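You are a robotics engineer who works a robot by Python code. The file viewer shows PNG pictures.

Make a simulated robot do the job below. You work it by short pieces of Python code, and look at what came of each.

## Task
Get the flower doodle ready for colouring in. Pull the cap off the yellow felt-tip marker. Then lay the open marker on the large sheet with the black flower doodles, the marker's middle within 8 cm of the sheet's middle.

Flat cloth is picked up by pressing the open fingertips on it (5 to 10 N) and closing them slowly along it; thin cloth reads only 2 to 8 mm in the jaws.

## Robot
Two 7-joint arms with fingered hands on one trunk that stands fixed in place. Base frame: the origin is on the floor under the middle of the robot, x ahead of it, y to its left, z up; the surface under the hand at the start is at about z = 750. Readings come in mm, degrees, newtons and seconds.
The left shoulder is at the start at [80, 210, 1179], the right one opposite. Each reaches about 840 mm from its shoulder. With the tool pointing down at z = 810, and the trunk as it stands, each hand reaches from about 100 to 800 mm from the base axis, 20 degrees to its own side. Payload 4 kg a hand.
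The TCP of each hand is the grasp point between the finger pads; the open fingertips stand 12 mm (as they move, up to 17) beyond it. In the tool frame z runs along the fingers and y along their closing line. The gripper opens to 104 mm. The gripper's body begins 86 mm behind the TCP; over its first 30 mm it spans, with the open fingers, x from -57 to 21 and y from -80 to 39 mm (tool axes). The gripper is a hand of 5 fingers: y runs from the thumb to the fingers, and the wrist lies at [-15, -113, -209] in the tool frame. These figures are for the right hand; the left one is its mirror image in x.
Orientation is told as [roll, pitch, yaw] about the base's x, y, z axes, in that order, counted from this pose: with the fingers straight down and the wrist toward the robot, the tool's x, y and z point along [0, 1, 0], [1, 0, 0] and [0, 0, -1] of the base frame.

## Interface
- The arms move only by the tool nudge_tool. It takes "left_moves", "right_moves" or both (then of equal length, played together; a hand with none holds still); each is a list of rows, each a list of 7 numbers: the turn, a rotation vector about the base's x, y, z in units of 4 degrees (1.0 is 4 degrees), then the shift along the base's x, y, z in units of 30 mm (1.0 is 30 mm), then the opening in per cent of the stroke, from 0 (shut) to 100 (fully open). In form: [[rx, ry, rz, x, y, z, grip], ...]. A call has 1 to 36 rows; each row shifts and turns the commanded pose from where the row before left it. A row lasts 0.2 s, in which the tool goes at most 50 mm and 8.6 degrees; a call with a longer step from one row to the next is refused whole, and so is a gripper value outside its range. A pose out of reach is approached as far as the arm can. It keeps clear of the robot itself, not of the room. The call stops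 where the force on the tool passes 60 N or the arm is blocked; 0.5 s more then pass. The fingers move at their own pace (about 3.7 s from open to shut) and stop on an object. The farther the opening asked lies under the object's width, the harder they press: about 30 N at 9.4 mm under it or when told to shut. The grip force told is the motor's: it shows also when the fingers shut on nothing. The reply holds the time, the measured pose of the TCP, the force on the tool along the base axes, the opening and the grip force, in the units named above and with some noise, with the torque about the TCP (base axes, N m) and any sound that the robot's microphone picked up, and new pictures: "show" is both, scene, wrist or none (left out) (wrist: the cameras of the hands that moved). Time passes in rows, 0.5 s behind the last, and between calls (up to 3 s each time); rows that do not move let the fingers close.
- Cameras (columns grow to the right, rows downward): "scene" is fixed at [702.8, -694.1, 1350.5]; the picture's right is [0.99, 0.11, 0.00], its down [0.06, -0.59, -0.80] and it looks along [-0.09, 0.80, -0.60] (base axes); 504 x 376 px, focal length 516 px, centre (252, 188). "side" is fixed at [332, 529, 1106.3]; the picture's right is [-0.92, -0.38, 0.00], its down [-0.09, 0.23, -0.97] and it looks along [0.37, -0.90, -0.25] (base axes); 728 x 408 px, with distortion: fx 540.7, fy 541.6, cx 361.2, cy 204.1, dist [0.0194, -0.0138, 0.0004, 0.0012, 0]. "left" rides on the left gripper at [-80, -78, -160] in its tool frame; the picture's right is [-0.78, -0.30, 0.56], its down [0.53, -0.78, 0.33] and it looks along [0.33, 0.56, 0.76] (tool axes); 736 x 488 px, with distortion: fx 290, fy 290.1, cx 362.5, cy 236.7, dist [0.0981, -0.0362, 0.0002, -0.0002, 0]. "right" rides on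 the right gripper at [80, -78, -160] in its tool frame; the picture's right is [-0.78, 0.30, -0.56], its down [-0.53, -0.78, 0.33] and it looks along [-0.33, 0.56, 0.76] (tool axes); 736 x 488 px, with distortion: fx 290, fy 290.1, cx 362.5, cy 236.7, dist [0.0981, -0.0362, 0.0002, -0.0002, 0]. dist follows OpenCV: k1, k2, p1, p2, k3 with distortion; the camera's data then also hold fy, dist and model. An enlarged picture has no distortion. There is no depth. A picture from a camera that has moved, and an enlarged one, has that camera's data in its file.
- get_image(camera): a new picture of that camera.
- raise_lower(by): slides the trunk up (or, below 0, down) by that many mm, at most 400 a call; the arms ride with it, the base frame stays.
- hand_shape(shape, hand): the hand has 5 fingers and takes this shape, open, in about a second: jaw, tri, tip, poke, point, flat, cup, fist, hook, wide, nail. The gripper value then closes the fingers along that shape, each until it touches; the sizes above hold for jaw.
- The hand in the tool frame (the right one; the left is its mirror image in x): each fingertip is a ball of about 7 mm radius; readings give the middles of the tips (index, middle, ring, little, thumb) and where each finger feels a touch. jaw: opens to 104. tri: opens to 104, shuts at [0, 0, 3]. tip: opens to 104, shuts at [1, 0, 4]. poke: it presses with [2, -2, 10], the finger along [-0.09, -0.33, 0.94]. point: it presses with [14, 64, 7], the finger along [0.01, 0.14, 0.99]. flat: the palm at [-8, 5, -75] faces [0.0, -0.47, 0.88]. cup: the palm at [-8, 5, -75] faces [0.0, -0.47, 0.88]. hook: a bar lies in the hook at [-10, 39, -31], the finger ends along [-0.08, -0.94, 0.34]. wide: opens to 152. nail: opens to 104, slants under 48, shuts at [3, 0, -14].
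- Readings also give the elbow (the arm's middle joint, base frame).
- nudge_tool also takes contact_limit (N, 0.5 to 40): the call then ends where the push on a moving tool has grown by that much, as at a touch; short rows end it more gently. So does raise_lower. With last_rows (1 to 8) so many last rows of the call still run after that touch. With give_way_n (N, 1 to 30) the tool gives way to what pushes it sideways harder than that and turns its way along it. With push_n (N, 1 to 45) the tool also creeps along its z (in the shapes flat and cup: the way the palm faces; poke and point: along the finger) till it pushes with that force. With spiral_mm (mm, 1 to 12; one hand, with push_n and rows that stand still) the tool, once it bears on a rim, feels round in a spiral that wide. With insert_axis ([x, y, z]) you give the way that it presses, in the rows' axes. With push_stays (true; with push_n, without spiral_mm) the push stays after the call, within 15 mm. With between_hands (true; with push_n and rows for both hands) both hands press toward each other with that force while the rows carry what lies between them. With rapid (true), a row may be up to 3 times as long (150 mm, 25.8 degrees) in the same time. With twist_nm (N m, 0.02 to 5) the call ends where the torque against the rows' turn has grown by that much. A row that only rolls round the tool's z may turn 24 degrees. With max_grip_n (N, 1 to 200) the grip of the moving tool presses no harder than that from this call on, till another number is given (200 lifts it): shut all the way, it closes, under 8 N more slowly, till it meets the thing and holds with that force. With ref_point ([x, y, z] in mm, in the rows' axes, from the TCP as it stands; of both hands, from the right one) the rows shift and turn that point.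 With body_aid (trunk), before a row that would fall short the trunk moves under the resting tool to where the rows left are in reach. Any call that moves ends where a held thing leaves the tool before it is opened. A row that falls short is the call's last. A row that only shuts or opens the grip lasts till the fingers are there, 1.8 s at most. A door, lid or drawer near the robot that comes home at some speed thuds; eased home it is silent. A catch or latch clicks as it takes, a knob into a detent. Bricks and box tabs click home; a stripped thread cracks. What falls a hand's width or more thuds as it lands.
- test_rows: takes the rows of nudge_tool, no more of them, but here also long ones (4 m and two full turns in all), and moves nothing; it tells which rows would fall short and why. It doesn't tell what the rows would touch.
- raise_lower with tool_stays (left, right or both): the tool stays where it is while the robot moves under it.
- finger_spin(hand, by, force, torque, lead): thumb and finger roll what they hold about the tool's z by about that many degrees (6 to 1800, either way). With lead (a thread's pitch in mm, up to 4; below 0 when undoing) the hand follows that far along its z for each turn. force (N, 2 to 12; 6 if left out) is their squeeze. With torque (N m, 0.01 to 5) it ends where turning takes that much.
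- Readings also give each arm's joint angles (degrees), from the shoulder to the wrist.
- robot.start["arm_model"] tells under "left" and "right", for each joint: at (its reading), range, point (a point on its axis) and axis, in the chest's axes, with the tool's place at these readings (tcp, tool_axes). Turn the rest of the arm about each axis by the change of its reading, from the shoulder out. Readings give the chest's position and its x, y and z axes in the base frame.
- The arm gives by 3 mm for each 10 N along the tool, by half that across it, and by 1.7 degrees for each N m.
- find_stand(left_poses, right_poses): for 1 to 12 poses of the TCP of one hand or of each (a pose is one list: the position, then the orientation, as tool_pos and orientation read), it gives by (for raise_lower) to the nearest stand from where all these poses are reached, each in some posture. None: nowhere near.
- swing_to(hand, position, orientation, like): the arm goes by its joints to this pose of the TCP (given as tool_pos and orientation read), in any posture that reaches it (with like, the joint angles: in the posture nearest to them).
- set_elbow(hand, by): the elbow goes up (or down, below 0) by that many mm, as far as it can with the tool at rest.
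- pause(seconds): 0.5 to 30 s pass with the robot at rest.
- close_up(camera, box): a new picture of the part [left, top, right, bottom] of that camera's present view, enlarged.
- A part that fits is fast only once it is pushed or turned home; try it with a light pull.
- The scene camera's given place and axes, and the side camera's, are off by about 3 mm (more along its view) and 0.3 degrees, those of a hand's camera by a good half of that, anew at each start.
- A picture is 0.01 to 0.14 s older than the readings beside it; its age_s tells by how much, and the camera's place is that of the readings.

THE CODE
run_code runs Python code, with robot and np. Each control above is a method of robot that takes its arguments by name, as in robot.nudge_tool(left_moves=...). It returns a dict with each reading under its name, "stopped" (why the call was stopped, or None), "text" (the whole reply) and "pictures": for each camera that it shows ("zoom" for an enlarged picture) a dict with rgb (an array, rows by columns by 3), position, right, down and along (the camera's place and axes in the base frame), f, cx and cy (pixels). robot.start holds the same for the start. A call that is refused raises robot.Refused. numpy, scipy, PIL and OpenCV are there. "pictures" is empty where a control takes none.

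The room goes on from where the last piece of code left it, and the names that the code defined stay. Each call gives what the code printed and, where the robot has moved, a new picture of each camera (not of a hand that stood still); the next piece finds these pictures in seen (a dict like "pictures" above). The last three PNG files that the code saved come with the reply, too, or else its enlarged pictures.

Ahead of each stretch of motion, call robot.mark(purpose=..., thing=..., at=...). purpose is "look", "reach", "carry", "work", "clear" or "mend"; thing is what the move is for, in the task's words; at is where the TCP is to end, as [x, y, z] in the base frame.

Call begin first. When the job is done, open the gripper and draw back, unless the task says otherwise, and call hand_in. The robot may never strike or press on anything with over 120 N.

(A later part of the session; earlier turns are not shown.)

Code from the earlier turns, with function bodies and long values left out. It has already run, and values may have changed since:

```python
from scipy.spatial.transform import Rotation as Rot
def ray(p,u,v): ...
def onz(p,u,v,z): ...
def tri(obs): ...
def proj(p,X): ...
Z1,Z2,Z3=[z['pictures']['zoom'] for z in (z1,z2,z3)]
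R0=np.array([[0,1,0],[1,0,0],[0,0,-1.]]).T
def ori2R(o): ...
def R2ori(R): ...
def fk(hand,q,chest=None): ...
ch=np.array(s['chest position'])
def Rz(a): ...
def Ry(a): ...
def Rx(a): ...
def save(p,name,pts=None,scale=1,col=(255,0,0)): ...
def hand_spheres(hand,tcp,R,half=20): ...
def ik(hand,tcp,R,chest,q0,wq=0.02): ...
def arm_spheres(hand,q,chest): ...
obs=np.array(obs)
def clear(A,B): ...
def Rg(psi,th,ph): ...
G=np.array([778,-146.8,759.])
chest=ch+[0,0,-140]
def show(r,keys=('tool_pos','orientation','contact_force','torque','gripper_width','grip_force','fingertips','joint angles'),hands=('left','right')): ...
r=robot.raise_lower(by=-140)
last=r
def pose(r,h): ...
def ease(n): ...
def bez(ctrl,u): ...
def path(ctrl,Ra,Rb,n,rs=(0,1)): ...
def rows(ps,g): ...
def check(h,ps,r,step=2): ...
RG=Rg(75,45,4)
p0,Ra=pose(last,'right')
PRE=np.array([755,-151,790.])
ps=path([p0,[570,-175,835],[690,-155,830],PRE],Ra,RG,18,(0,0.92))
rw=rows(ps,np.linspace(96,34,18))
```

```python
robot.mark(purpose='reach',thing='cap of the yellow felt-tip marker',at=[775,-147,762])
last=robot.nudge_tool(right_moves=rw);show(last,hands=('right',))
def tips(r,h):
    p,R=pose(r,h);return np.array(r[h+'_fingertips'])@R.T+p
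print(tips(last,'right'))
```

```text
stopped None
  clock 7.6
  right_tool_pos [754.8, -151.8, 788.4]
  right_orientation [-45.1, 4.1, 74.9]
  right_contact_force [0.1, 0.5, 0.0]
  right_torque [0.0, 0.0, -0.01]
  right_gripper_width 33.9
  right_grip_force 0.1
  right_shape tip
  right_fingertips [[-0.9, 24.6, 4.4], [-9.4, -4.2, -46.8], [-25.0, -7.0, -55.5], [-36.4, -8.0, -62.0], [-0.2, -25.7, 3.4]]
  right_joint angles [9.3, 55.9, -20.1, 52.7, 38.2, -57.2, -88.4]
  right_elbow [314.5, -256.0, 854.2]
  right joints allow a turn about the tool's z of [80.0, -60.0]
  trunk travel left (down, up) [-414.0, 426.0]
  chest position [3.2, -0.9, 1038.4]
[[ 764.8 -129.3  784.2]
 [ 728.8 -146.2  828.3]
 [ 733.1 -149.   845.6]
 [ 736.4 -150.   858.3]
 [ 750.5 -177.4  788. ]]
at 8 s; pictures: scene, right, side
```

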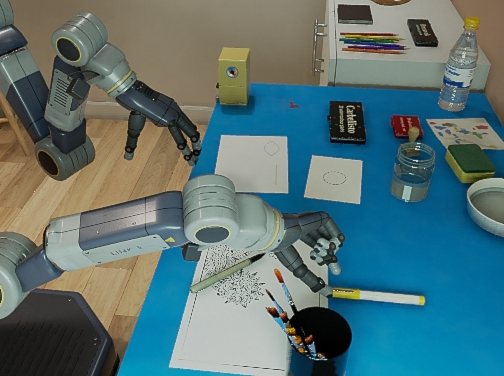

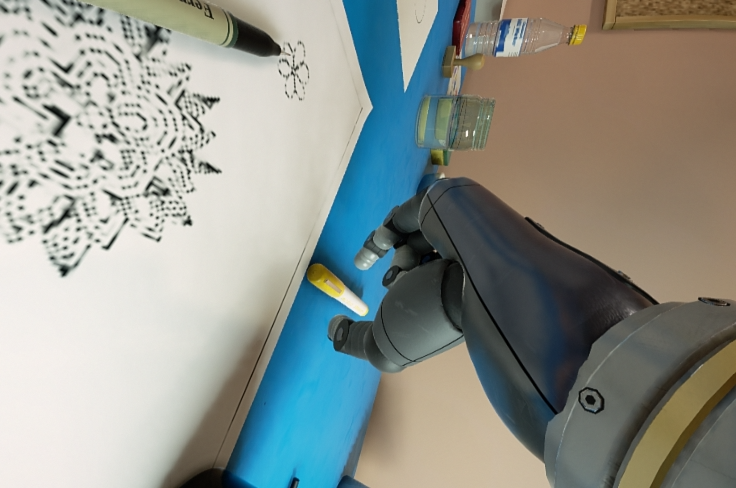

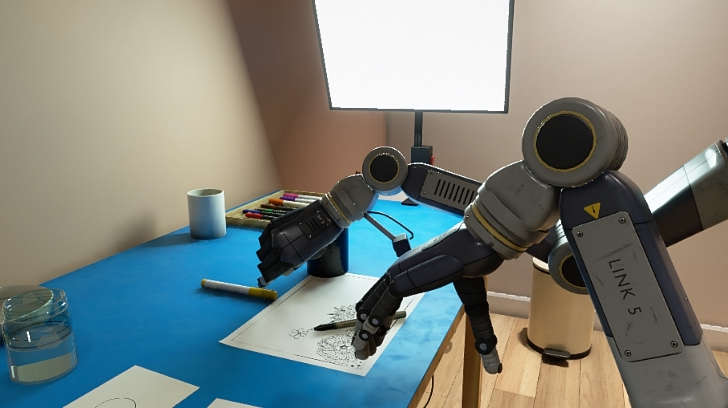

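```python
def zoom(cam,box): return robot.close_up(camera=cam,box=box)['pictures']['zoom']
A1=zoom('right',[270,225,435,360]);A2=zoom('scene',[295,245,385,315]);A3=zoom('side',[215,255,305,310])
T=tips(last,'right')
pts=[list(T[0])+[7],list(T[4])+[7],[761,-146.4,756.5,8.3],[806,-147.2,756.5,8.3],[900,-148,756,7.5]]
save(A1,'a.png',pts,1.3);save(A2,'b.png',pts,1.6);save(A3,'c.png',pts,1.3)
```

```text
at 8 s; pictures: a.png, b.png, c.png
```

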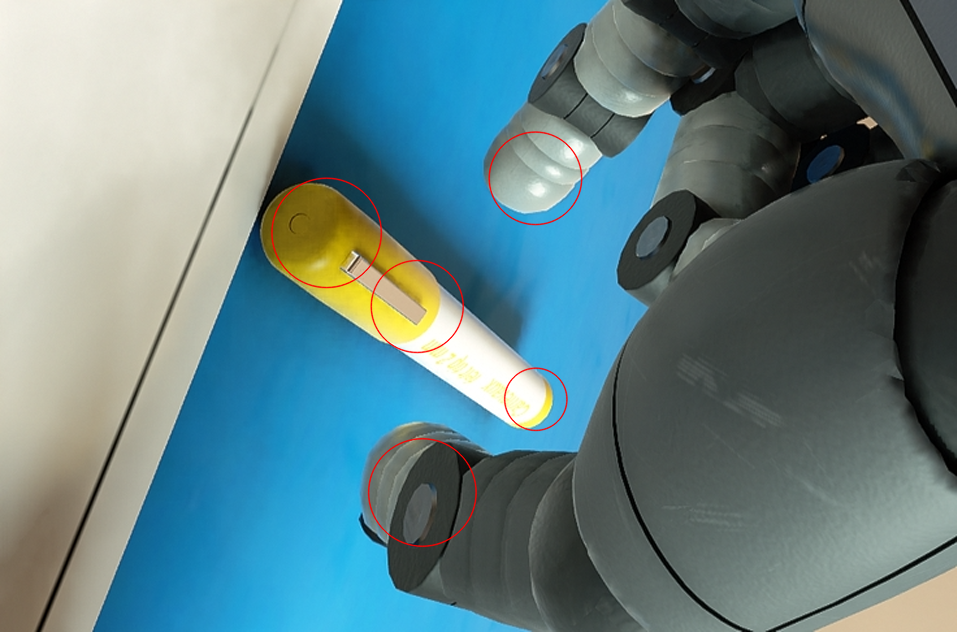

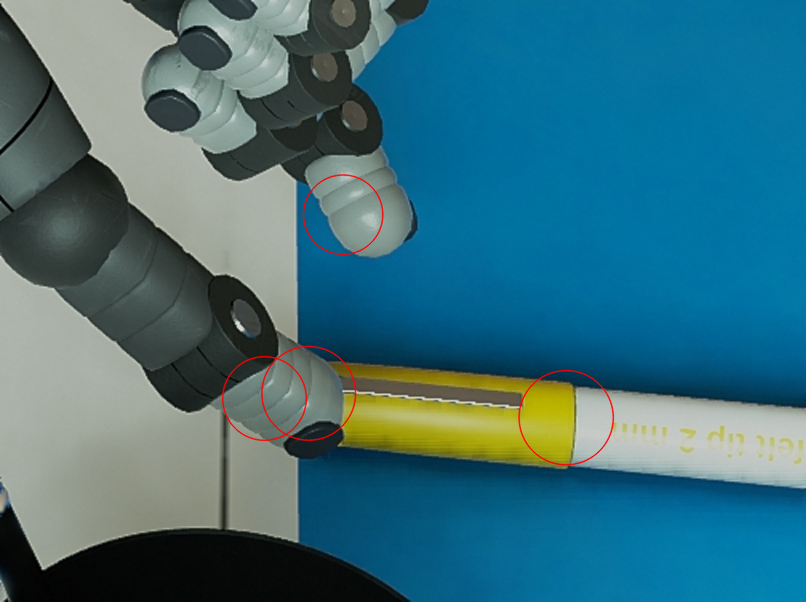

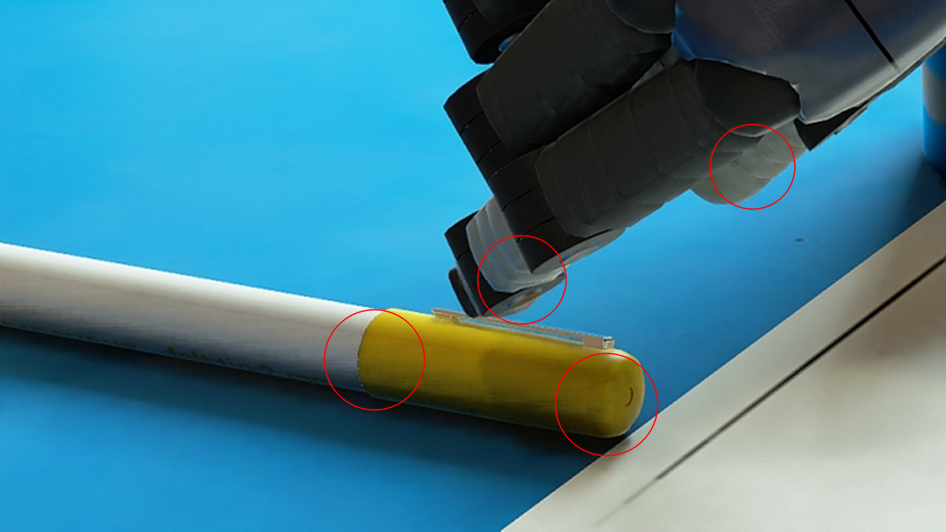

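```python
print('thumb',tri([(A2,300/1.6,407/1.6),(A3,725/1.3,165/1.3)]),T[4])
print('cap end (scene+side)',tri([(Z1,33,165),(Z2,603,250)]),'mouth',tri([(Z1,166,178),(Z2,430,221)]))
print('hand cam cap end',onz(A1,298/1.3,223/1.3,756),onz(A1,298/1.3,223/1.3,757))
p0,Ra=pose(last,'right')
G=np.array([772.5,-146,758.5])
ps=path([p0,[768,-147,777],[772.5,-146,770],G],Ra,RG,9)
rw=rows(ps,33)
print(robot.test_rows(right_moves=rw)['text'])
robot.mark(purpose='reach',thing='cap of the yellow felt-tip marker',at=[772.5,-146,760])
last=robot.nudge_tool(right_moves=rw,contact_limit=2.5);show(last,hands=('right',))
print(tips(last,'right'))
A1=zoom('right',[270,225,435,360]);A2=zoom('scene',[295,255,385,325]);A3=zoom('side',[215,260,305,315])
```

```text
thumb (array([ 756.4, -178.1,  787.1]), [0.2, 0.2]) [ 750.5 -177.4  788. ]
cap end (scene+side) (array([ 758.8, -149.4,  757.4]), [0.5, 0.5]) mouth (array([ 806.9, -149.4,  756.6]), [0.1, 0.1])
hand cam cap end [ 752.3 -147.7  756. ] [ 750.4 -148.   757. ]
every row is in reach
right fingertips at the last pose, as now bent (base frame): [[782.0, -123.0, 755.0], [747.0, -140.0, 799.0], [752.0, -143.0, 816.0], [754.0, -144.0, 829.0], [768.0, -171.0, 759.0]]
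stopped stopped in row 9 (right hand): the force on the tool changed by as much as was asked; the commanded pose now lies on the row's line, as far along as the tool got
  clock 10.2
  right_tool_pos [773.8, -145.6, 762.6]
  right_orientation [-45.1, 3.6, 75.2]
  right_contact_force [-0.1, 0.6, 1.1]
  right_torque [0.02, 0.0, -0.02]
  right_gripper_width 34.2
  right_grip_force 0.1
  right_shape tip
  right_fingertips [[-0.9, 24.6, 4.4], [-9.4, -4.2, -46.8], [-25.0, -7.0, -55.5], [-36.4, -8.0, -62.0], [-0.3, -24.5, 3.2]]
  right_touch [[2.9, 26.3, 12.1], None, None, None, None]
  right_joint angles [7.1, 57.6, -19.2, 43.4, 41.0, -51.2, -93.2]
  right_elbow [320.9, -249.3, 862.5]
  right joints allow a turn about the tool's z of [70.0, -40.0]
  trunk travel left (down, up) [-414.0, 426.0]
  chest position [3.1, -0.8, 1038.4]
  stopped in row 9 (right hand) the force on the tool changed by as much as was asked; the commanded pose now lies on the row's line, as far along as the tool got
[[ 783.7 -123.   758.6]
 [ 747.7 -140.5  802.5]
 [ 752.  -143.4  819.8]
 [ 755.3 -144.4  832.5]
 [ 769.9 -170.   762.1]]
at 10 s; pictures: scene, right, side, 050_zoom.png, 051_zoom.png, 052_zoom.png
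```

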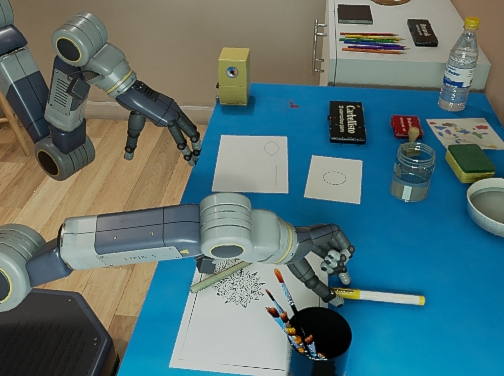

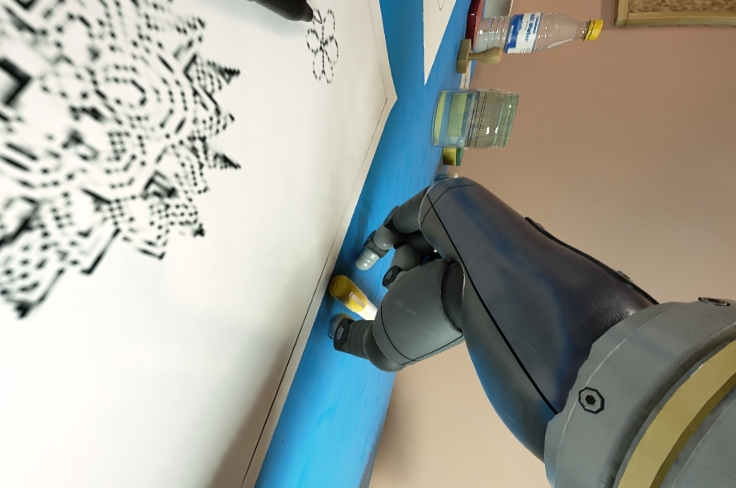

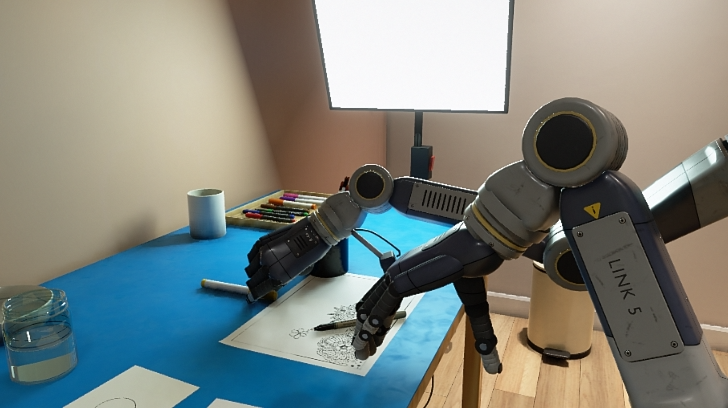

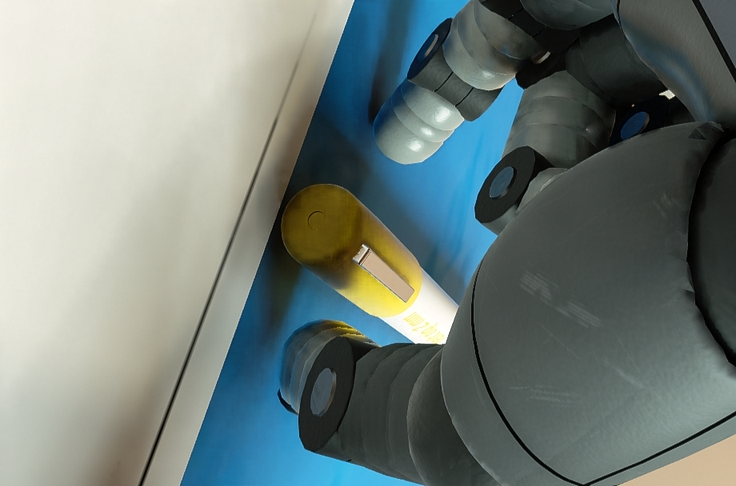

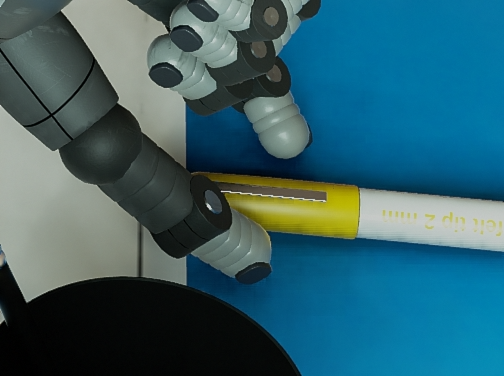

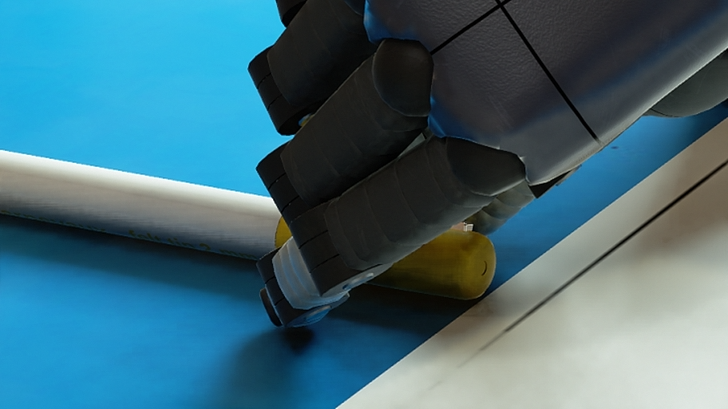

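```python
p0,Ra=pose(last,'right')
RG2=Rg(75.2,45.1,1.2)
G=p0+[-0.5,-0.5,-1.3]
print(clear(hand_spheres('right',G+[5,0,0],RG2),obs))
ps=path([p0,G],Ra,RG2,3)
rw=rows(ps,[27,22,17])+[[0,0,0,0,0,0,0]]*3
robot.mark(purpose='reach',thing='cap of the yellow felt-tip marker',at=[float(x) for x in G])
last=robot.nudge_tool(right_moves=rw,max_grip_n=22);show(last,hands=('right',))
print(tips(last,'right'))
A1=zoom('right',[270,225,435,360]);A2=zoom('scene',[305,245,435,335]);A3=zoom('side',[190,250,305,315])
```

```text
23.97971100396228
stopped None
  clock 11.9
  right_tool_pos [772.8, -146.2, 763.4]
  right_orientation [-45.4, 1.5, 75.2]
  right_contact_force [0.0, 0.3, 2.6]
  right_mean force [0.31, -0.01, 1.49]
  right_torque [0.04, -0.03, 0.01]
  right_gripper_width 15.6
  right_grip_force 22.3
  right_shape tip
  right_fingertips [[3.1, 11.3, 3.4], [-8.3, -3.1, -57.5], [-25.4, -5.8, -65.1], [-37.5, -5.9, -70.0], [0.3, -11.6, 1.0]]
  right_touch [[4.2, 8.7, 3.2], None, None, None, [1.1, -5.8, 1.8]]
  right_joint angles [7.5, 56.7, -18.2, 44.1, 43.0, -50.5, -94.7]
  right_elbow [315.8, -245.4, 858.1]
  right joints allow a turn about the tool's z of [70.0, -40.0]
  trunk travel left (down, up) [-414.0, 426.0]
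  chest position [2.8, -0.7, 1038.4]
[[ 775.9 -135.5  758.5]
 [ 738.4 -139.1  809.7]
 [ 744.2 -142.9  827.3]
 [ 749.1 -144.   839.4]
 [ 770.3 -157.6  762.8]]
at 12 s; pictures: scene, right, side, 055_zoom.png, 056_zoom.png, 057_zoom.png
```

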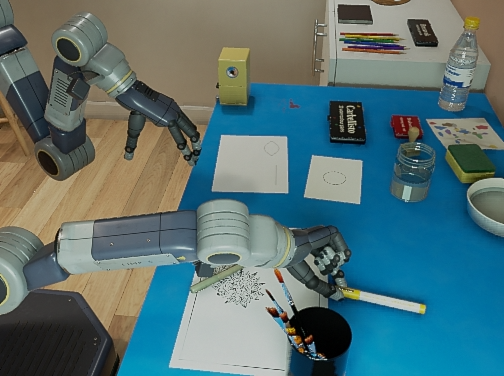

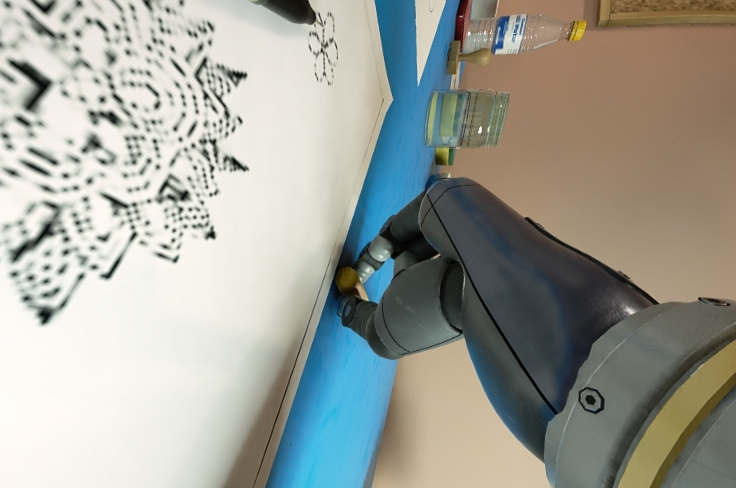

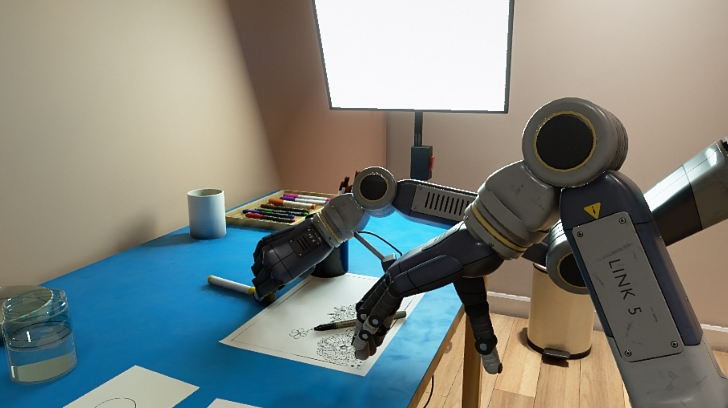

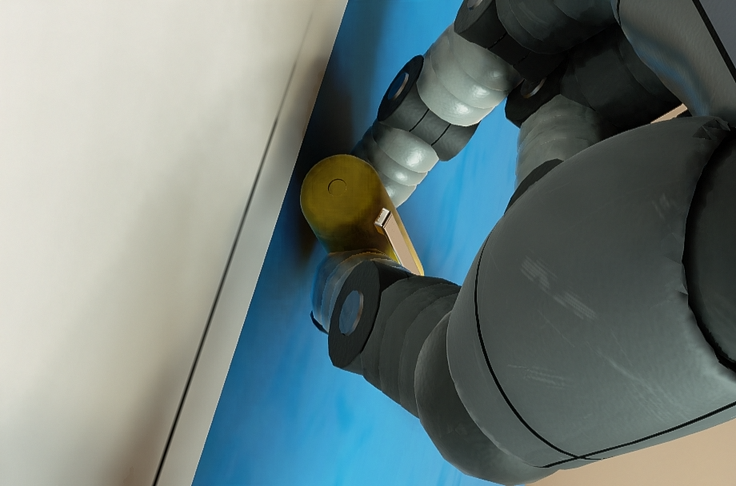

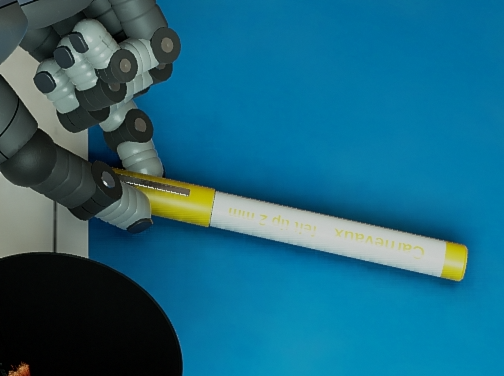

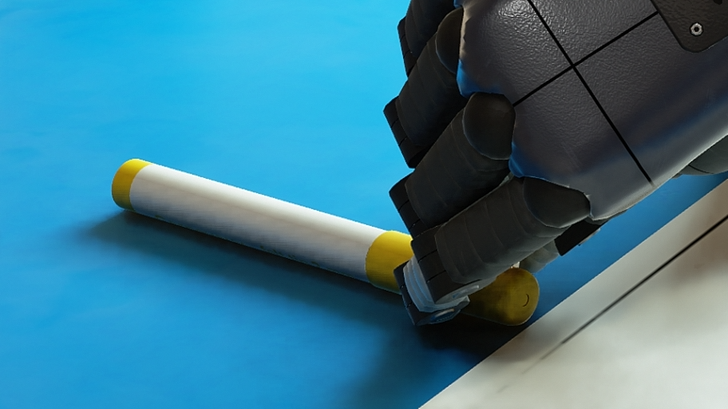

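```python
print('tail',tri([(A2,465,263),(A3,122,183)]),'mouth',tri([(A2,211,207),(A3,380,259)]))
p0,Ra=pose(last,'right')
E=p0+[-15,2,32]
ps=path([p0,p0+[0,0,18],E],Ra,Ra,5)
robot.mark(purpose='carry',thing='yellow felt-tip marker',at=[float(x) for x in E])
last=robot.nudge_tool(right_moves=rows(ps,0));show(last,hands=('right',))
A1=zoom('right',[270,225,435,360]);A2=zoom('scene',[295,225,435,325]);A3=zoom('side',[195,235,320,305])
```

```text
tail (array([ 900.8, -167.3,  756.5]), [0.4, 0.4]) mouth (array([ 806.9, -150. ,  756.9]), [0.4, 0.4])
stopped None
  clock 13.6
  right_tool_pos [758.2, -144.4, 791.7]
  right_orientation [-45.2, 1.5, 75.2]
  right_contact_force [-0.4, 0.1, 0.1]
  right_torque [0.03, -0.02, 0.0]
  right_gripper_width 15.2
  right_grip_force 22.0
  right_shape tip
  right_fingertips [[1.0, 11.9, 3.4], [-7.9, -1.7, -58.8], [-25.0, -4.1, -65.3], [-37.5, -5.9, -70.0], [1.2, -10.5, 2.7]]
  right_touch [[1.1, 7.3, 2.8], None, None, None, [1.3, -6.6, 2.1]]
  right_joint angles [8.8, 55.6, -19.0, 52.5, 40.2, -56.2, -89.2]
  right_elbow [312.9, -251.2, 854.2]
  right joints allow a turn about the tool's z of [80.0, -60.0]
  trunk travel left (down, up) [-414.0, 426.0]
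  chest position [3.1, -0.9, 1038.4]
at 14 s; pictures: scene, right, side, 060_zoom.png, 061_zoom.png, 062_zoom.png
```

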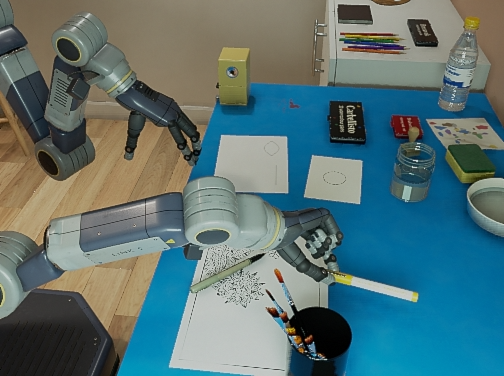

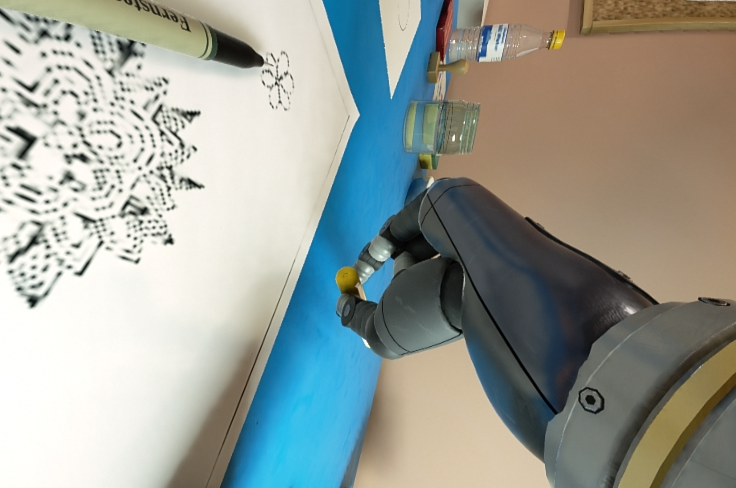

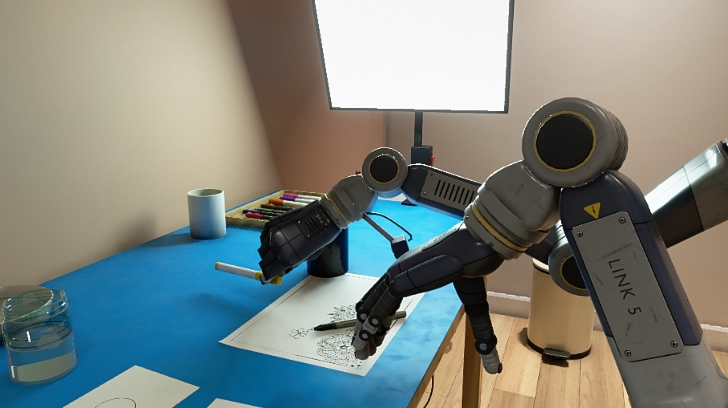

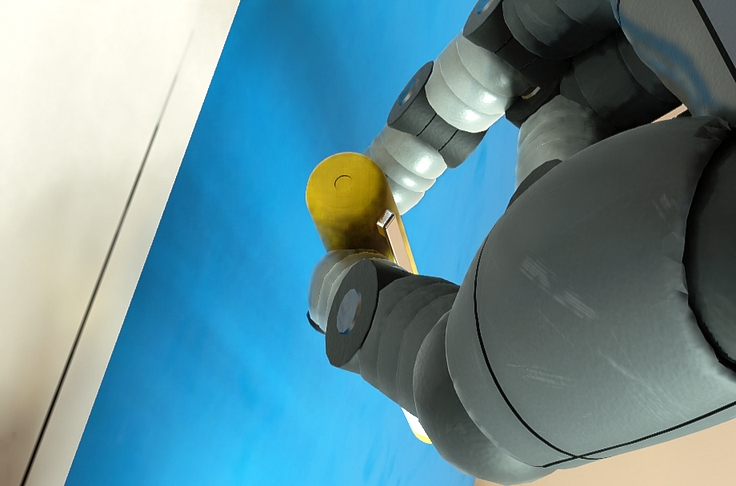

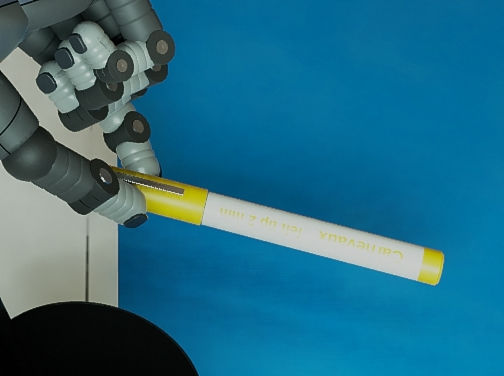

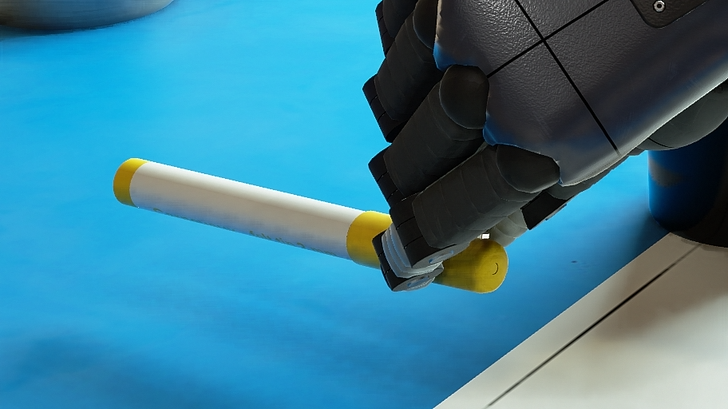

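```python
tail,e1=tri([(A2,441,268),(A3,123,182)]);mouth,e2=tri([(A2,204,207),(A3,361,238)])
print(tail,e1,mouth,e2)
ax=(tail-mouth)/np.linalg.norm(tail-mouth);print(np.degrees(np.arctan2(ax[1],ax[0])),np.degrees(np.arcsin(ax[2])))
pR,RR=pose(last,'right');az0=np.degrees(np.arctan2(ax[1],ax[0]))
print('mouth along',(mouth-[5.5,0,0]-pR)@ax)
def right_spheres(p,R):
    H=hand_spheres('right',np.zeros(3),np.eye(3),12)
    keep=list(range(21))+list(range(21,27))+list(range(45,52))
    L=list(H[keep])
    for x in (-12,-30,-45):
        for y,z in ((25,-68),(28,-52),(30,-38),(18,-35),(5,-38),(-3,-58)): L.append([x,y,z,10])
    L=np.array(L,float);L[:,:3]=L[:,:3]@R.T+p;return L
c=np.array(last['chest position'])
for az in (20,30,40,50):
  for HP in ([600,-130,830],[570,-130,830],[600,-90,830]):
    HP=np.array(HP,float)
    RH=Rz(az-az0)@RR
    a=Rz(az)@[1,0,0]
    qR,eR=ik('right',HP,RH,c,np.array(last['right_joint angles']))
    RL=Rz(az-90)@R0;LP=HP+a*72
    qL,eL=ik('left',LP,RL,c,np.array(last['left_joint angles']))
    SR=np.r_[right_spheres(HP,RH),arm_spheres('right',qR,c)];SL=np.r_[hand_spheres('left',LP,RL,25),arm_spheres('left',qL,c)]
    print(az,HP,'R',qR,round(eR,1),'L',qL,round(eL,1),'self',round(clear(SR,SL)),'obs',round(clear(SR,obs)))
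```

```text
[ 885.1 -168.3  781.8] [0.2, 0.2] [ 791.9 -149.2  785.9] [0.2, 0.2]
-11.571752683561238 -2.455726350763393
mouth along 28.790340168554298
20 [ 600. -130.  830.] R [  21.2   44.1  -19.2   82.    61.5  -89.4 -107.4] 0.0 L [-20.6  87.9  19.1   4.5  10.7 -69.5 -55.8] 0.2 self 42 obs 120
20 [ 570. -130.  830.] R [  23.2   39.8  -19.7   89.7   61.2  -91.8 -105. ] 0.0 L [-23.7  75.6  11.   29.5  17.6 -80.8 -50.5] 0.0 self 42 obs 148
20 [600. -90. 830.] R [  17.3   43.8  -21.2   83.1   59.3  -85.8 -103.2] 0.0 L [-18.6  81.1  15.   18.5  15.7 -78.1 -57. ] 0.1 self 42 obs 133
30 [ 600. -130.  830.] R [  20.7   48.3  -17.7   74.    67.1  -95.2 -117.1] 0.0 L [-22.6  76.6  10.3  27.4  14.3 -75.7 -42.4] 0.0 self 42 obs 100
30 [ 570. -130.  830.] R [  23.    43.9  -18.6   82.2   67.5  -97.3 -114. ] 0.0 L [-23.8  69.1   7.   42.2  16.6 -82.2 -38.4] 0.0 self 42 obs 127
30 [600. -90. 830.] R [  16.9   47.7  -19.5   75.5   65.7  -91.5 -113.3] 0.0 L [-19.3  73.    9.7  34.6  16.5 -80.8 -44.6] 0.0 self 42 obs 112
40 [ 600. -130.  830.] R [  19.4   53.   -16.2   64.7   70.5 -101.5 -126.7] 0.0 L [-23.1  70.1   6.1  40.1  12.4 -77.8 -29.8] 0.0 self 42 obs 79
40 [ 570. -130.  830.] R [  21.9   48.4  -17.5   73.7   71.7 -103.2 -123. ] 0.0 L [-23.9  64.2   4.   51.9  13.4 -83.1 -26.6] 0.0 self 42 obs 106
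40 [600. -90. 830.] R [  15.7   52.2  -17.7   66.6   69.8  -97.8 -123.2] 0.0 L [-19.5  67.2   6.4  45.9  14.3 -81.9 -32.7] 0.0 self 42 obs 85
50 [ 600. -130.  830.] R [  17.4   58.4  -14.8   54.2   71.7 -107.8 -136.7] 0.0 L [-23.6  65.3   3.1  49.5   8.4 -79.5 -17.5] 0.0 self 42 obs 55
50 [ 570. -130.  830.] R [  20.1   53.2  -16.5   64.4   73.9 -109.4 -132.1] 0.0 L [-24.4  60.2   1.6  59.7   8.7 -84.3 -15. ] 0.0 self 42 obs 80
50 [600. -90. 830.] R [  13.7   57.4  -16.    56.4   71.7 -104.3 -133.3] 0.0 L [-19.9  62.7   3.8  54.8  10.2 -83.  -21. ] 0.0 self 42 obs 60
at 14 s; pictures: none, as the robot has not moved
```

```python
az=35
a=Rz(az)@np.array([1,0,0.])
HP=np.array([585,-120,830.])
RH=Rz(az)@Ry(-2.5)@Rz(-az0)@RR
RL=Rz(az-90)@R0
LP=HP+a*69+[0,0,48]
pL,RL0=pose(last,'left')
n=16
psR=path([pR,[715,-135,822],[630,-122,830],HP],RR,RH,n,(0.15,1))
psL=path([pL,[500,35,885],[600,-40,895],LP],RL0,RL,n)
qR=np.array(last['right_joint angles']);qL=np.array(last['left_joint angles'])
mk=(np.array([mouth+ax*t-[5.5,0,0] for t in np.linspace(0,95,8)])-pR)@RR
for (p,R),(p2,R2) in zip(psR,psL):
    qR,eR=ik('right',p,R,c,qR);qL,eL=ik('left',p2,R2,c,qL)
    SR=np.r_[right_spheres(p,R),arm_spheres('right',qR,c)];SL=np.r_[hand_spheres('left',p2,R2,35),arm_spheres('left',qL,c)]
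    M=np.c_[mk@R.T+p,np.full(8,7)]
    print(p,p2,round(eR,1),round(eL,1),'self',round(clear(SR,SL)),'obs',round(clear(SR,obs)),'marker-left',round(clear(M,SL)))
rwR=rows(psR,0);rwL=rows(psL,np.linspace(96,36,n))
print(robot.test_rows(right_moves=rwR,left_moves=rwL)['text'])
```

```text
[ 758.2 -144.4  791.7] [449.3  65.  838.9] 0.0 0.0 self 169 obs 39 marker-left 342
[ 753.3 -143.3  795. ] [455.1  61.5 843.9] 0.0 0.0 self 169 obs 43 marker-left 331
[ 746.5 -142.   798.9] [463.1  56.5 849.8] 0.0 0.0 self 169 obs 48 marker-left 315
[ 737.8 -140.3  803.1] [473.2  50.  856.2] 0.0 0.0 self 165 obs 55 marker-left 296
[ 727.4 -138.3  807.5] [485.4  41.8 862.6] 0.0 0.0 self 158 obs 58 marker-left 272
[ 715.3 -136.2  811.8] [499.5  32.1 868.7] 0.0 0.0 self 133 obs 61 marker-left 245
[ 701.8 -134.   815.7] [515.1  21.  874.1] 0.0 0.0 self 107 obs 65 marker-left 215
[ 687.3 -131.7  819.2] [531.8   8.9 878.7] 0.0 0.0 self 82 obs 71 marker-left 184
[ 672.3 -129.4  822.2] [548.9  -3.8 882.1] 0.0 0.0 self 58 obs 77 marker-left 153
[ 657.2 -127.3  824.6] [565.8 -16.7 884.4] 0.0 0.0 self 32 obs 84 marker-left 121
[ 642.6 -125.4  826.5] [581.9 -29.4 885.6] 0.0 0.0 self 19 obs 90 marker-left 91
[ 629.  -123.8  827.9] [596.8 -41.3 885.7] 0.0 0.0 self 2 obs 96 marker-left 66
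[ 616.7 -122.5  828.9] [609.9 -52.2 884.9] 0.0 0.0 self 5 obs 100 marker-left 50
[ 606.  -121.4  829.5] [621.  -61.6 883.5] 0.0 0.0 self 19 obs 104 marker-left 41
[ 597.1 -120.7  829.8] [629.9 -69.6 881.7] 0.0 0.0 self 33 obs 106 marker-left 38
[ 590.1 -120.3  830. ] [636.7 -75.8 879.8] 0.0 0.0 self 41 obs 108 marker-left 40
[ 585. -120.  830.] [641.5 -80.4 878. ] 0.0 0.0 self 46 obs 108 marker-left 45
every row is in reach
left fingertips at the last pose, as now bent (base frame): [[669.0, -131.0, 875.0], [684.0, -122.0, 874.0], [698.0, -113.0, 878.0], [709.0, -102.0, 897.0], [607.0, -32.0, 876.0]]
right fingertips at the last pose, as now bent (base frame): [[579.0, -109.0, 828.0], [552.0, -140.0, 877.0], [559.0, -138.0, 893.0], [564.0, -137.0, 906.0], [591.0, -128.0, 829.0]]
at 14 s; pictures: scene, side
```

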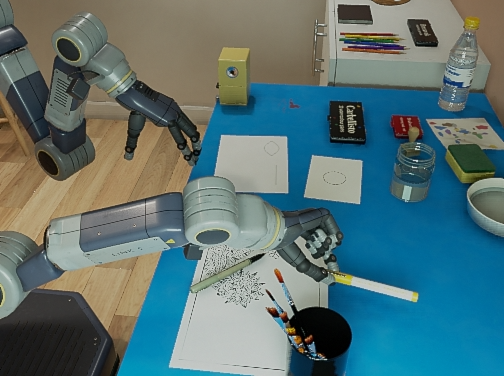

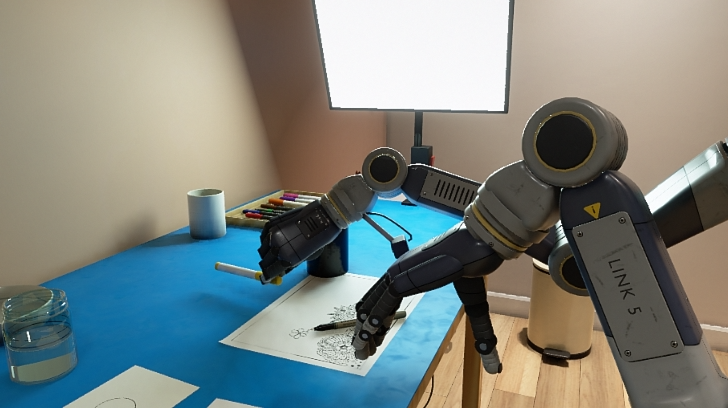

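```python
psR=path([pR,[715,-135,822],[630,-122,830],HP],RR,RH,16,(0.15,1));psR+= [psR[-1]]*2
psL=path([pL,[530,60,885],[640,0,895],LP],RL0,RL,18)
qR=np.array(last['right_joint angles']);qL=np.array(last['left_joint angles'])
out=[]
for (p,R),(p2,R2) in zip(psR,psL):
    qR,eR=ik('right',p,R,c,qR);qL,eL=ik('left',p2,R2,c,qL)
    SR=np.r_[right_spheres(p,R),arm_spheres('right',qR,c)];SL=np.r_[hand_spheres('left',p2,R2,35),arm_spheres('left',qL,c)]
    M=np.c_[mk@R.T+p,np.full(8,7)]
    out.append([eR,eL,clear(SR,SL),clear(SR,obs),clear(M,SL)])
print(np.array(out).T)
rwR=rows(psR,0);rwL=rows(psL,np.r_[np.linspace(95,36,14),[36]*4])
print(robot.test_rows(right_moves=rwR,left_moves=rwL)['text'][:200])
```

```text
[[  0.    0.    0.    0.    0.    0.    0.    0.    0.    0.    0.    0.    0.    0.    0.    0.    0.    0.    0. ]
 [  0.    0.    0.    0.    0.    0.    0.    0.    0.    0.    0.    0.    0.    0.    0.    0.    0.    0.    0. ]
 [168.7 170.2 170.7 169.2 164.3 143.6 123.9 106.5  87.7  71.   56.3  42.1  38.1  41.5  46.7  52.7  55.6  50.5  46.3]
 [ 39.3  42.8  47.9  54.7  57.6  60.8  65.3  71.   77.3  83.8  90.1  95.6 100.3 103.8 106.3 107.9 108.1 108.1 108.1]
 [342.2 330.8 315.8 297.3 275.1 250.1 223.3 195.6 167.4 139.6 113.1  90.4  70.4  53.5  42.4  38.7  39.9  42.5  45.1]]
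every row is in reach
left fingertips at the last pose, as now bent (base frame): [[669.0, -131.0, 875.0], [684.0, -122.0, 874.0], [698.0, -113.0, 878.0], [709.0, -102.0, 897.0], [607.0, -32.0, 876.0]
at 14 s; pictures: scene, side
```

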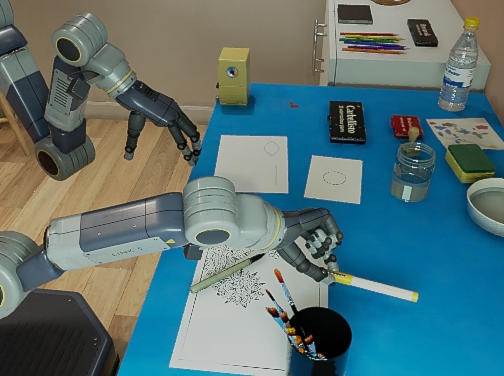

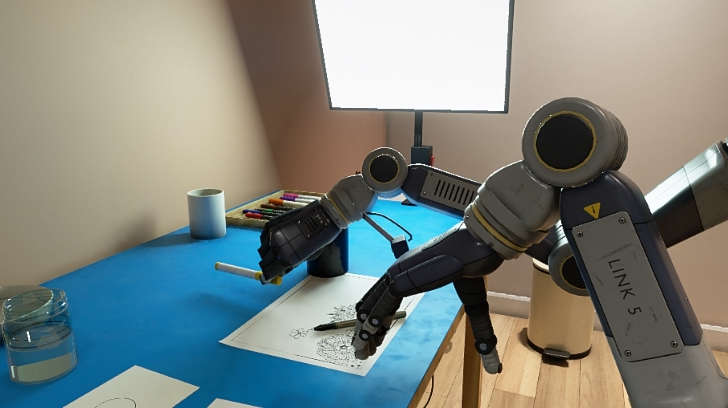

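```python
robot.mark(purpose='reach',thing='barrel of the yellow felt-tip marker',at=[float(x) for x in HP+a*69])
r=robot.hand_shape(shape='tri',hand='left')
last=robot.nudge_tool(right_moves=rwR,left_moves=rwL);show(last)
print(tips(last,'left'))
```

```text
stopped None
  clock 18.8
  left_tool_pos [642.1, -81.6, 878.8]
  left_orientation [-0.1, -0.1, -54.9]
  left_contact_force [0.0, -0.4, -0.8]
  left_torque [0.0, 0.0, 0.01]
  left_gripper_width 36.4
  left_grip_force 0.0
  left_shape tri
  left_fingertips [[-9.4, 25.9, 4.2], [9.5, 24.4, 4.0], [24.8, -6.2, -54.7], [35.8, -8.4, -62.0], [0.3, -26.5, 2.7]]
  left_joint angles [-20.7, 73.3, 0.6, 43.9, 19.4, -85.4, -30.6]
  left_elbow [343.6, 108.6, 931.2]
  right_tool_pos [584.7, -119.9, 830.9]
  right_orientation [-47.7, 1.0, 121.7]
  right_contact_force [-0.8, -0.6, 0.5]
  right_torque [0.0, -0.01, -0.04]
  right_gripper_width 15.2
  right_grip_force 21.8
  right_shape tip
  right_fingertips [[1.0, 11.9, 3.4], [-7.9, -1.7, -58.8], [-25.0, -4.1, -65.3], [-37.5, -5.9, -70.0], [1.2, -10.5, 2.7]]
  right_touch [[0.8, 8.1, 2.6], None, None, None, [1.5, -6.0, 2.2]]
  right_joint angles [21.4, 46.5, -18.1, 76.4, 70.4, -97.2, -120.4]
  right_elbow [263.8, -288.9, 819.6]
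  left joints allow a turn about the tool's z of [30.0, -100.0]
  right joints allow a turn about the tool's z of [360.0, -140.0]
  trunk travel left (down, up) [-414.0, 426.0]
  chest position [3.6, -1.3, 1038.4]
[[ 649.3 -108.2  874.7]
 [ 663.9  -96.1  874.8]
 [ 658.8  -62.1  933.4]
 [ 666.6  -54.   940.7]
 [ 627.1  -59.8  876.1]]
at 19 s; pictures: scene, right, left, side
```

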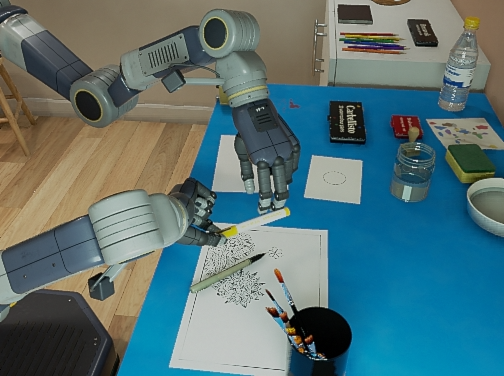

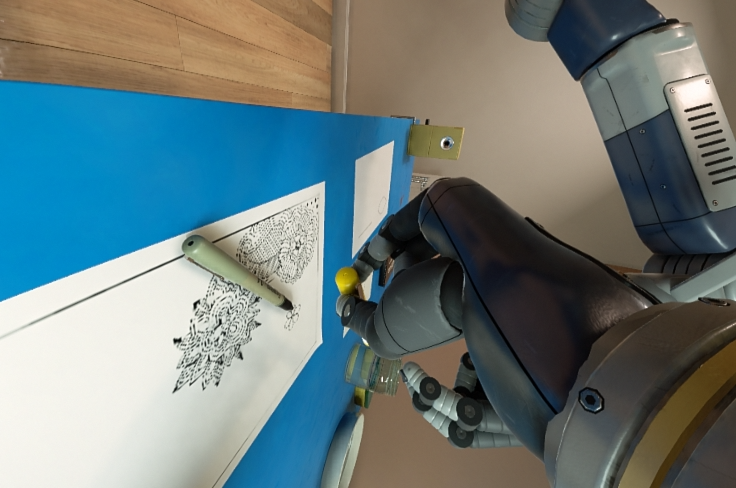

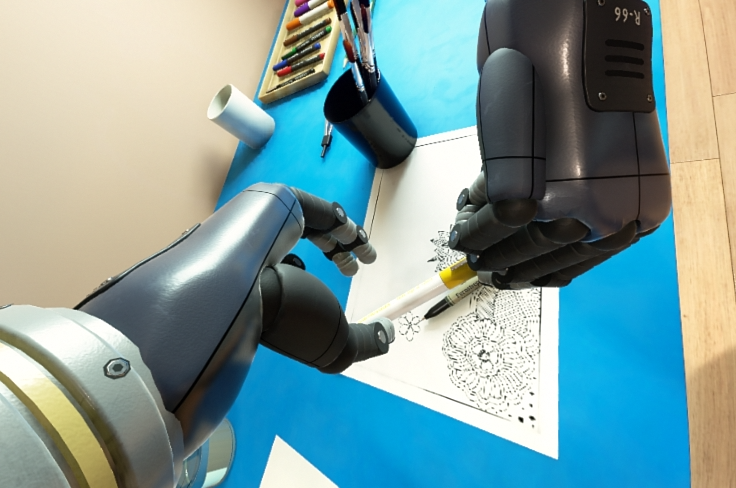

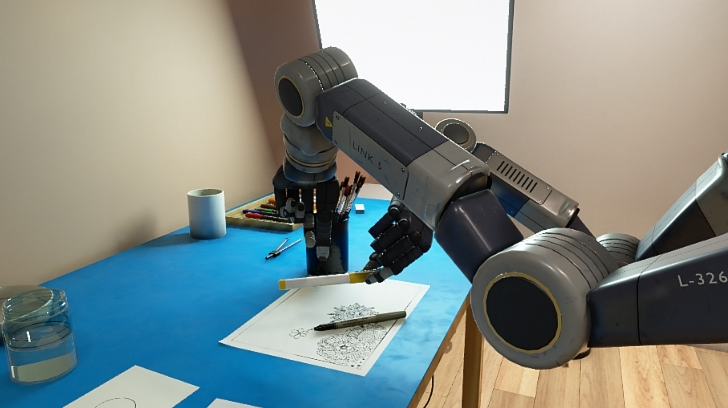

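```python
A1=zoom('left',[320,220,500,360]);A2=zoom('scene',[210,175,305,250]);A3=zoom('side',[268,228,392,298])
T=tips(last,'left')
pts=[list(T[i])+[7] for i in (0,1,4)]
save(A1,'a.png',pts,1.5);save(A2,'b.png',pts,2);save(A3,'c.png',pts,1.5)
```

```text
at 19 s; pictures: a.png, b.png, c.png
```

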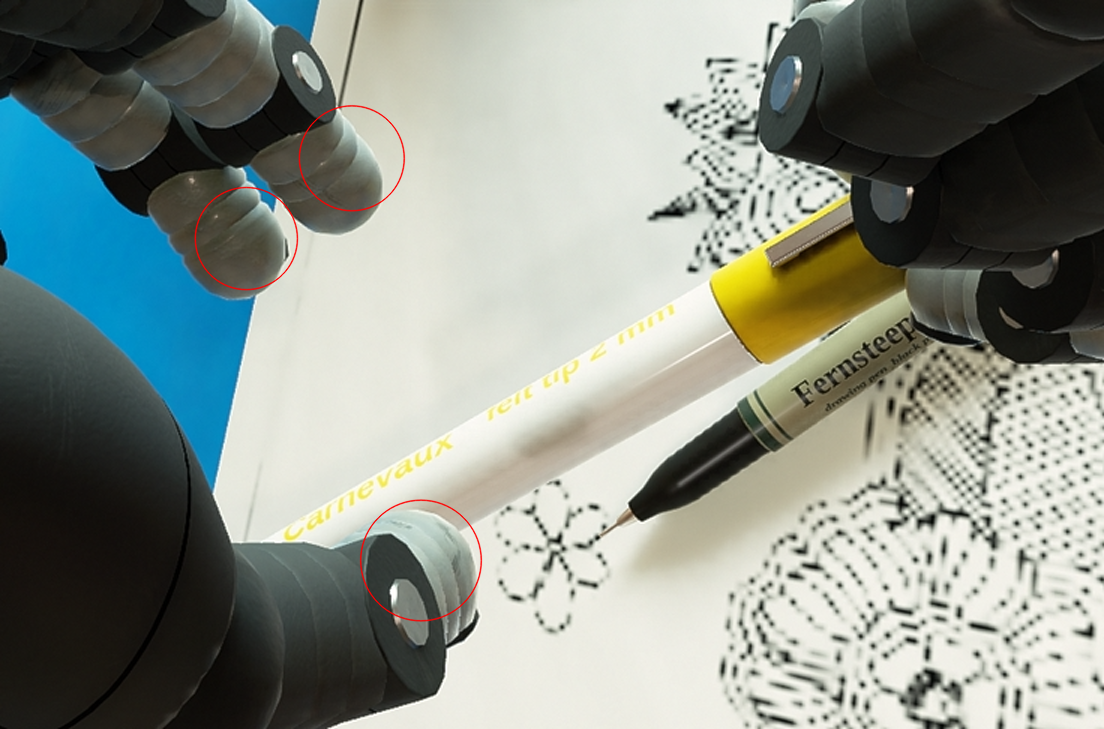

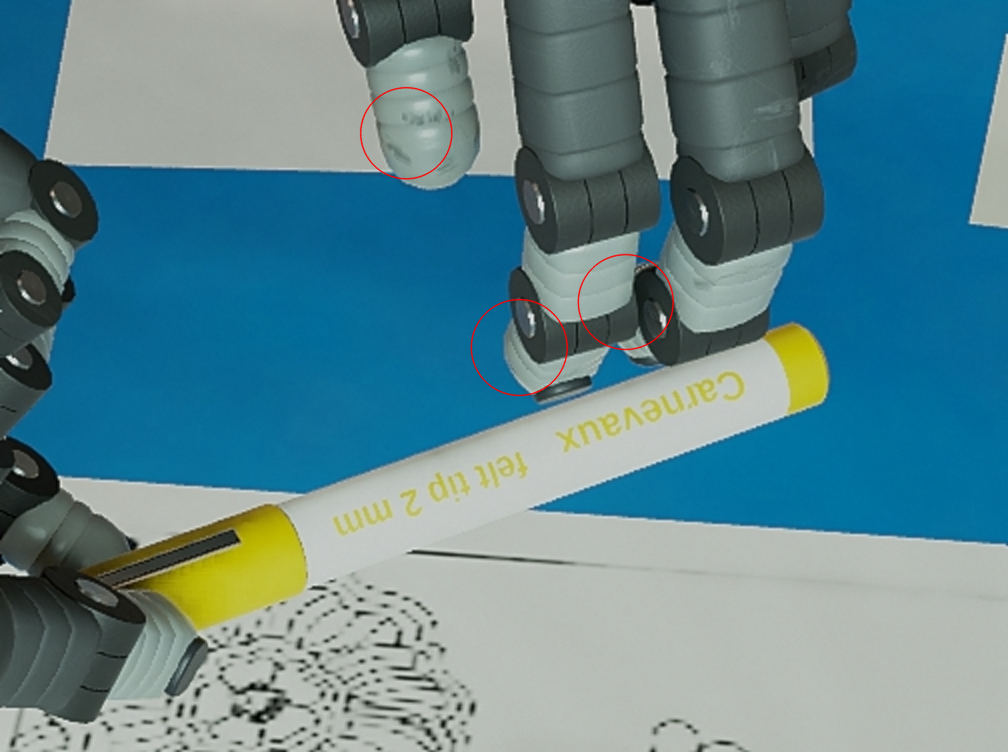

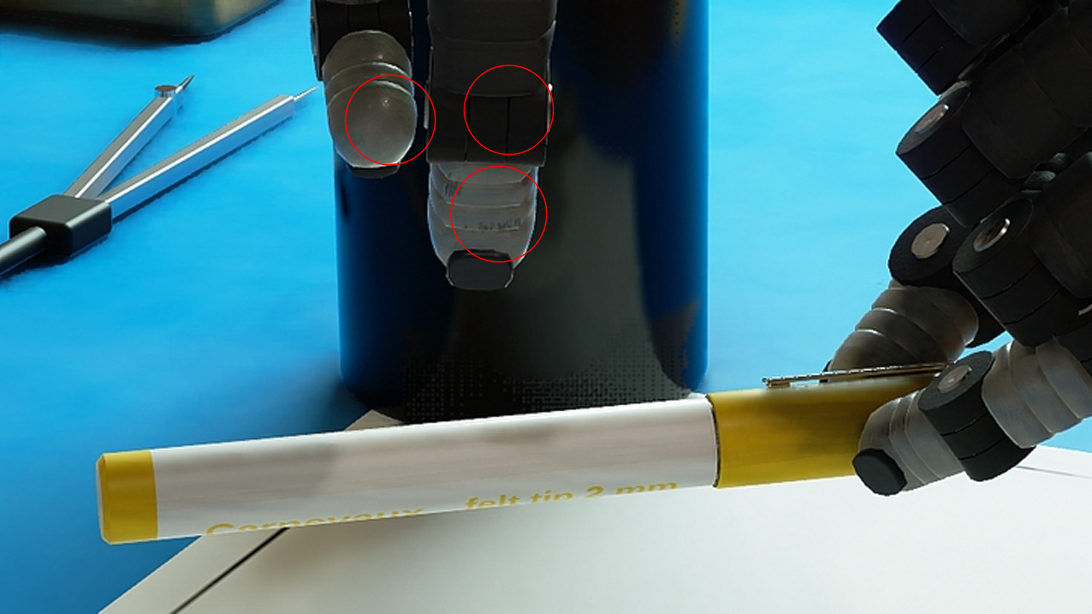

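```python
tail,e1=tri([(A2,815/2,361/2),(A3,100/1.5,499/1.5)]);mouth,e2=tri([(A2,291/2,548/2),(A3,712/1.5,441/1.5)])
thumb,e3=tri([(A2,430/2,140/2),(A3,482/1.5,228/1.5)])
print(tail,e1,mouth,e2,thumb,e3,T[4])
ax=(tail-mouth)/np.linalg.norm(tail-mouth);print(np.degrees(np.arctan2(ax[1],ax[0])),np.degrees(np.arcsin(ax[2])))
pL,RLm=pose(last,'left')
off=thumb-T[4];print('off',off)
print('tool: mouth',(mouth-off-pL)@RLm,'tail',(tail-off-pL)@RLm)
for z in (827,829,831):
    print(z,(onz(A1,735/1.5,321/1.5,z)-pL)@RLm,(onz(A1,470/1.5,472/1.5,z)-pL)@RLm)
print('right tips',(tips(last,'right')[[0,4]].mean(0)-pL)@RLm)
```

```text
[690.5 -47.9 826.2] [1.1, 1.1] [ 613.2 -102.5  826.9] [1.0, 1.0] [630.1 -58.9 873.9] [0.7, 0.7] [627.1 -59.8 876.1]
35.22372786172809 -0.4624629829479202
off [ 3.   0.9 -2.2]
tool: mouth [-38.5  -0.7  49.8] tail [56.1 -0.9 50.4]
827 [-34.9  -1.9  51.9] [11.6 -2.3 51.8]
829 [-35.3  -2.7  49.9] [10.7 -3.1 49.8]
831 [-35.7  -3.4  47.9] [ 9.8 -3.8 47.8]
right tips [-67.3  -2.3  50.9]
at 19 s; pictures: none, as the robot has not moved
```

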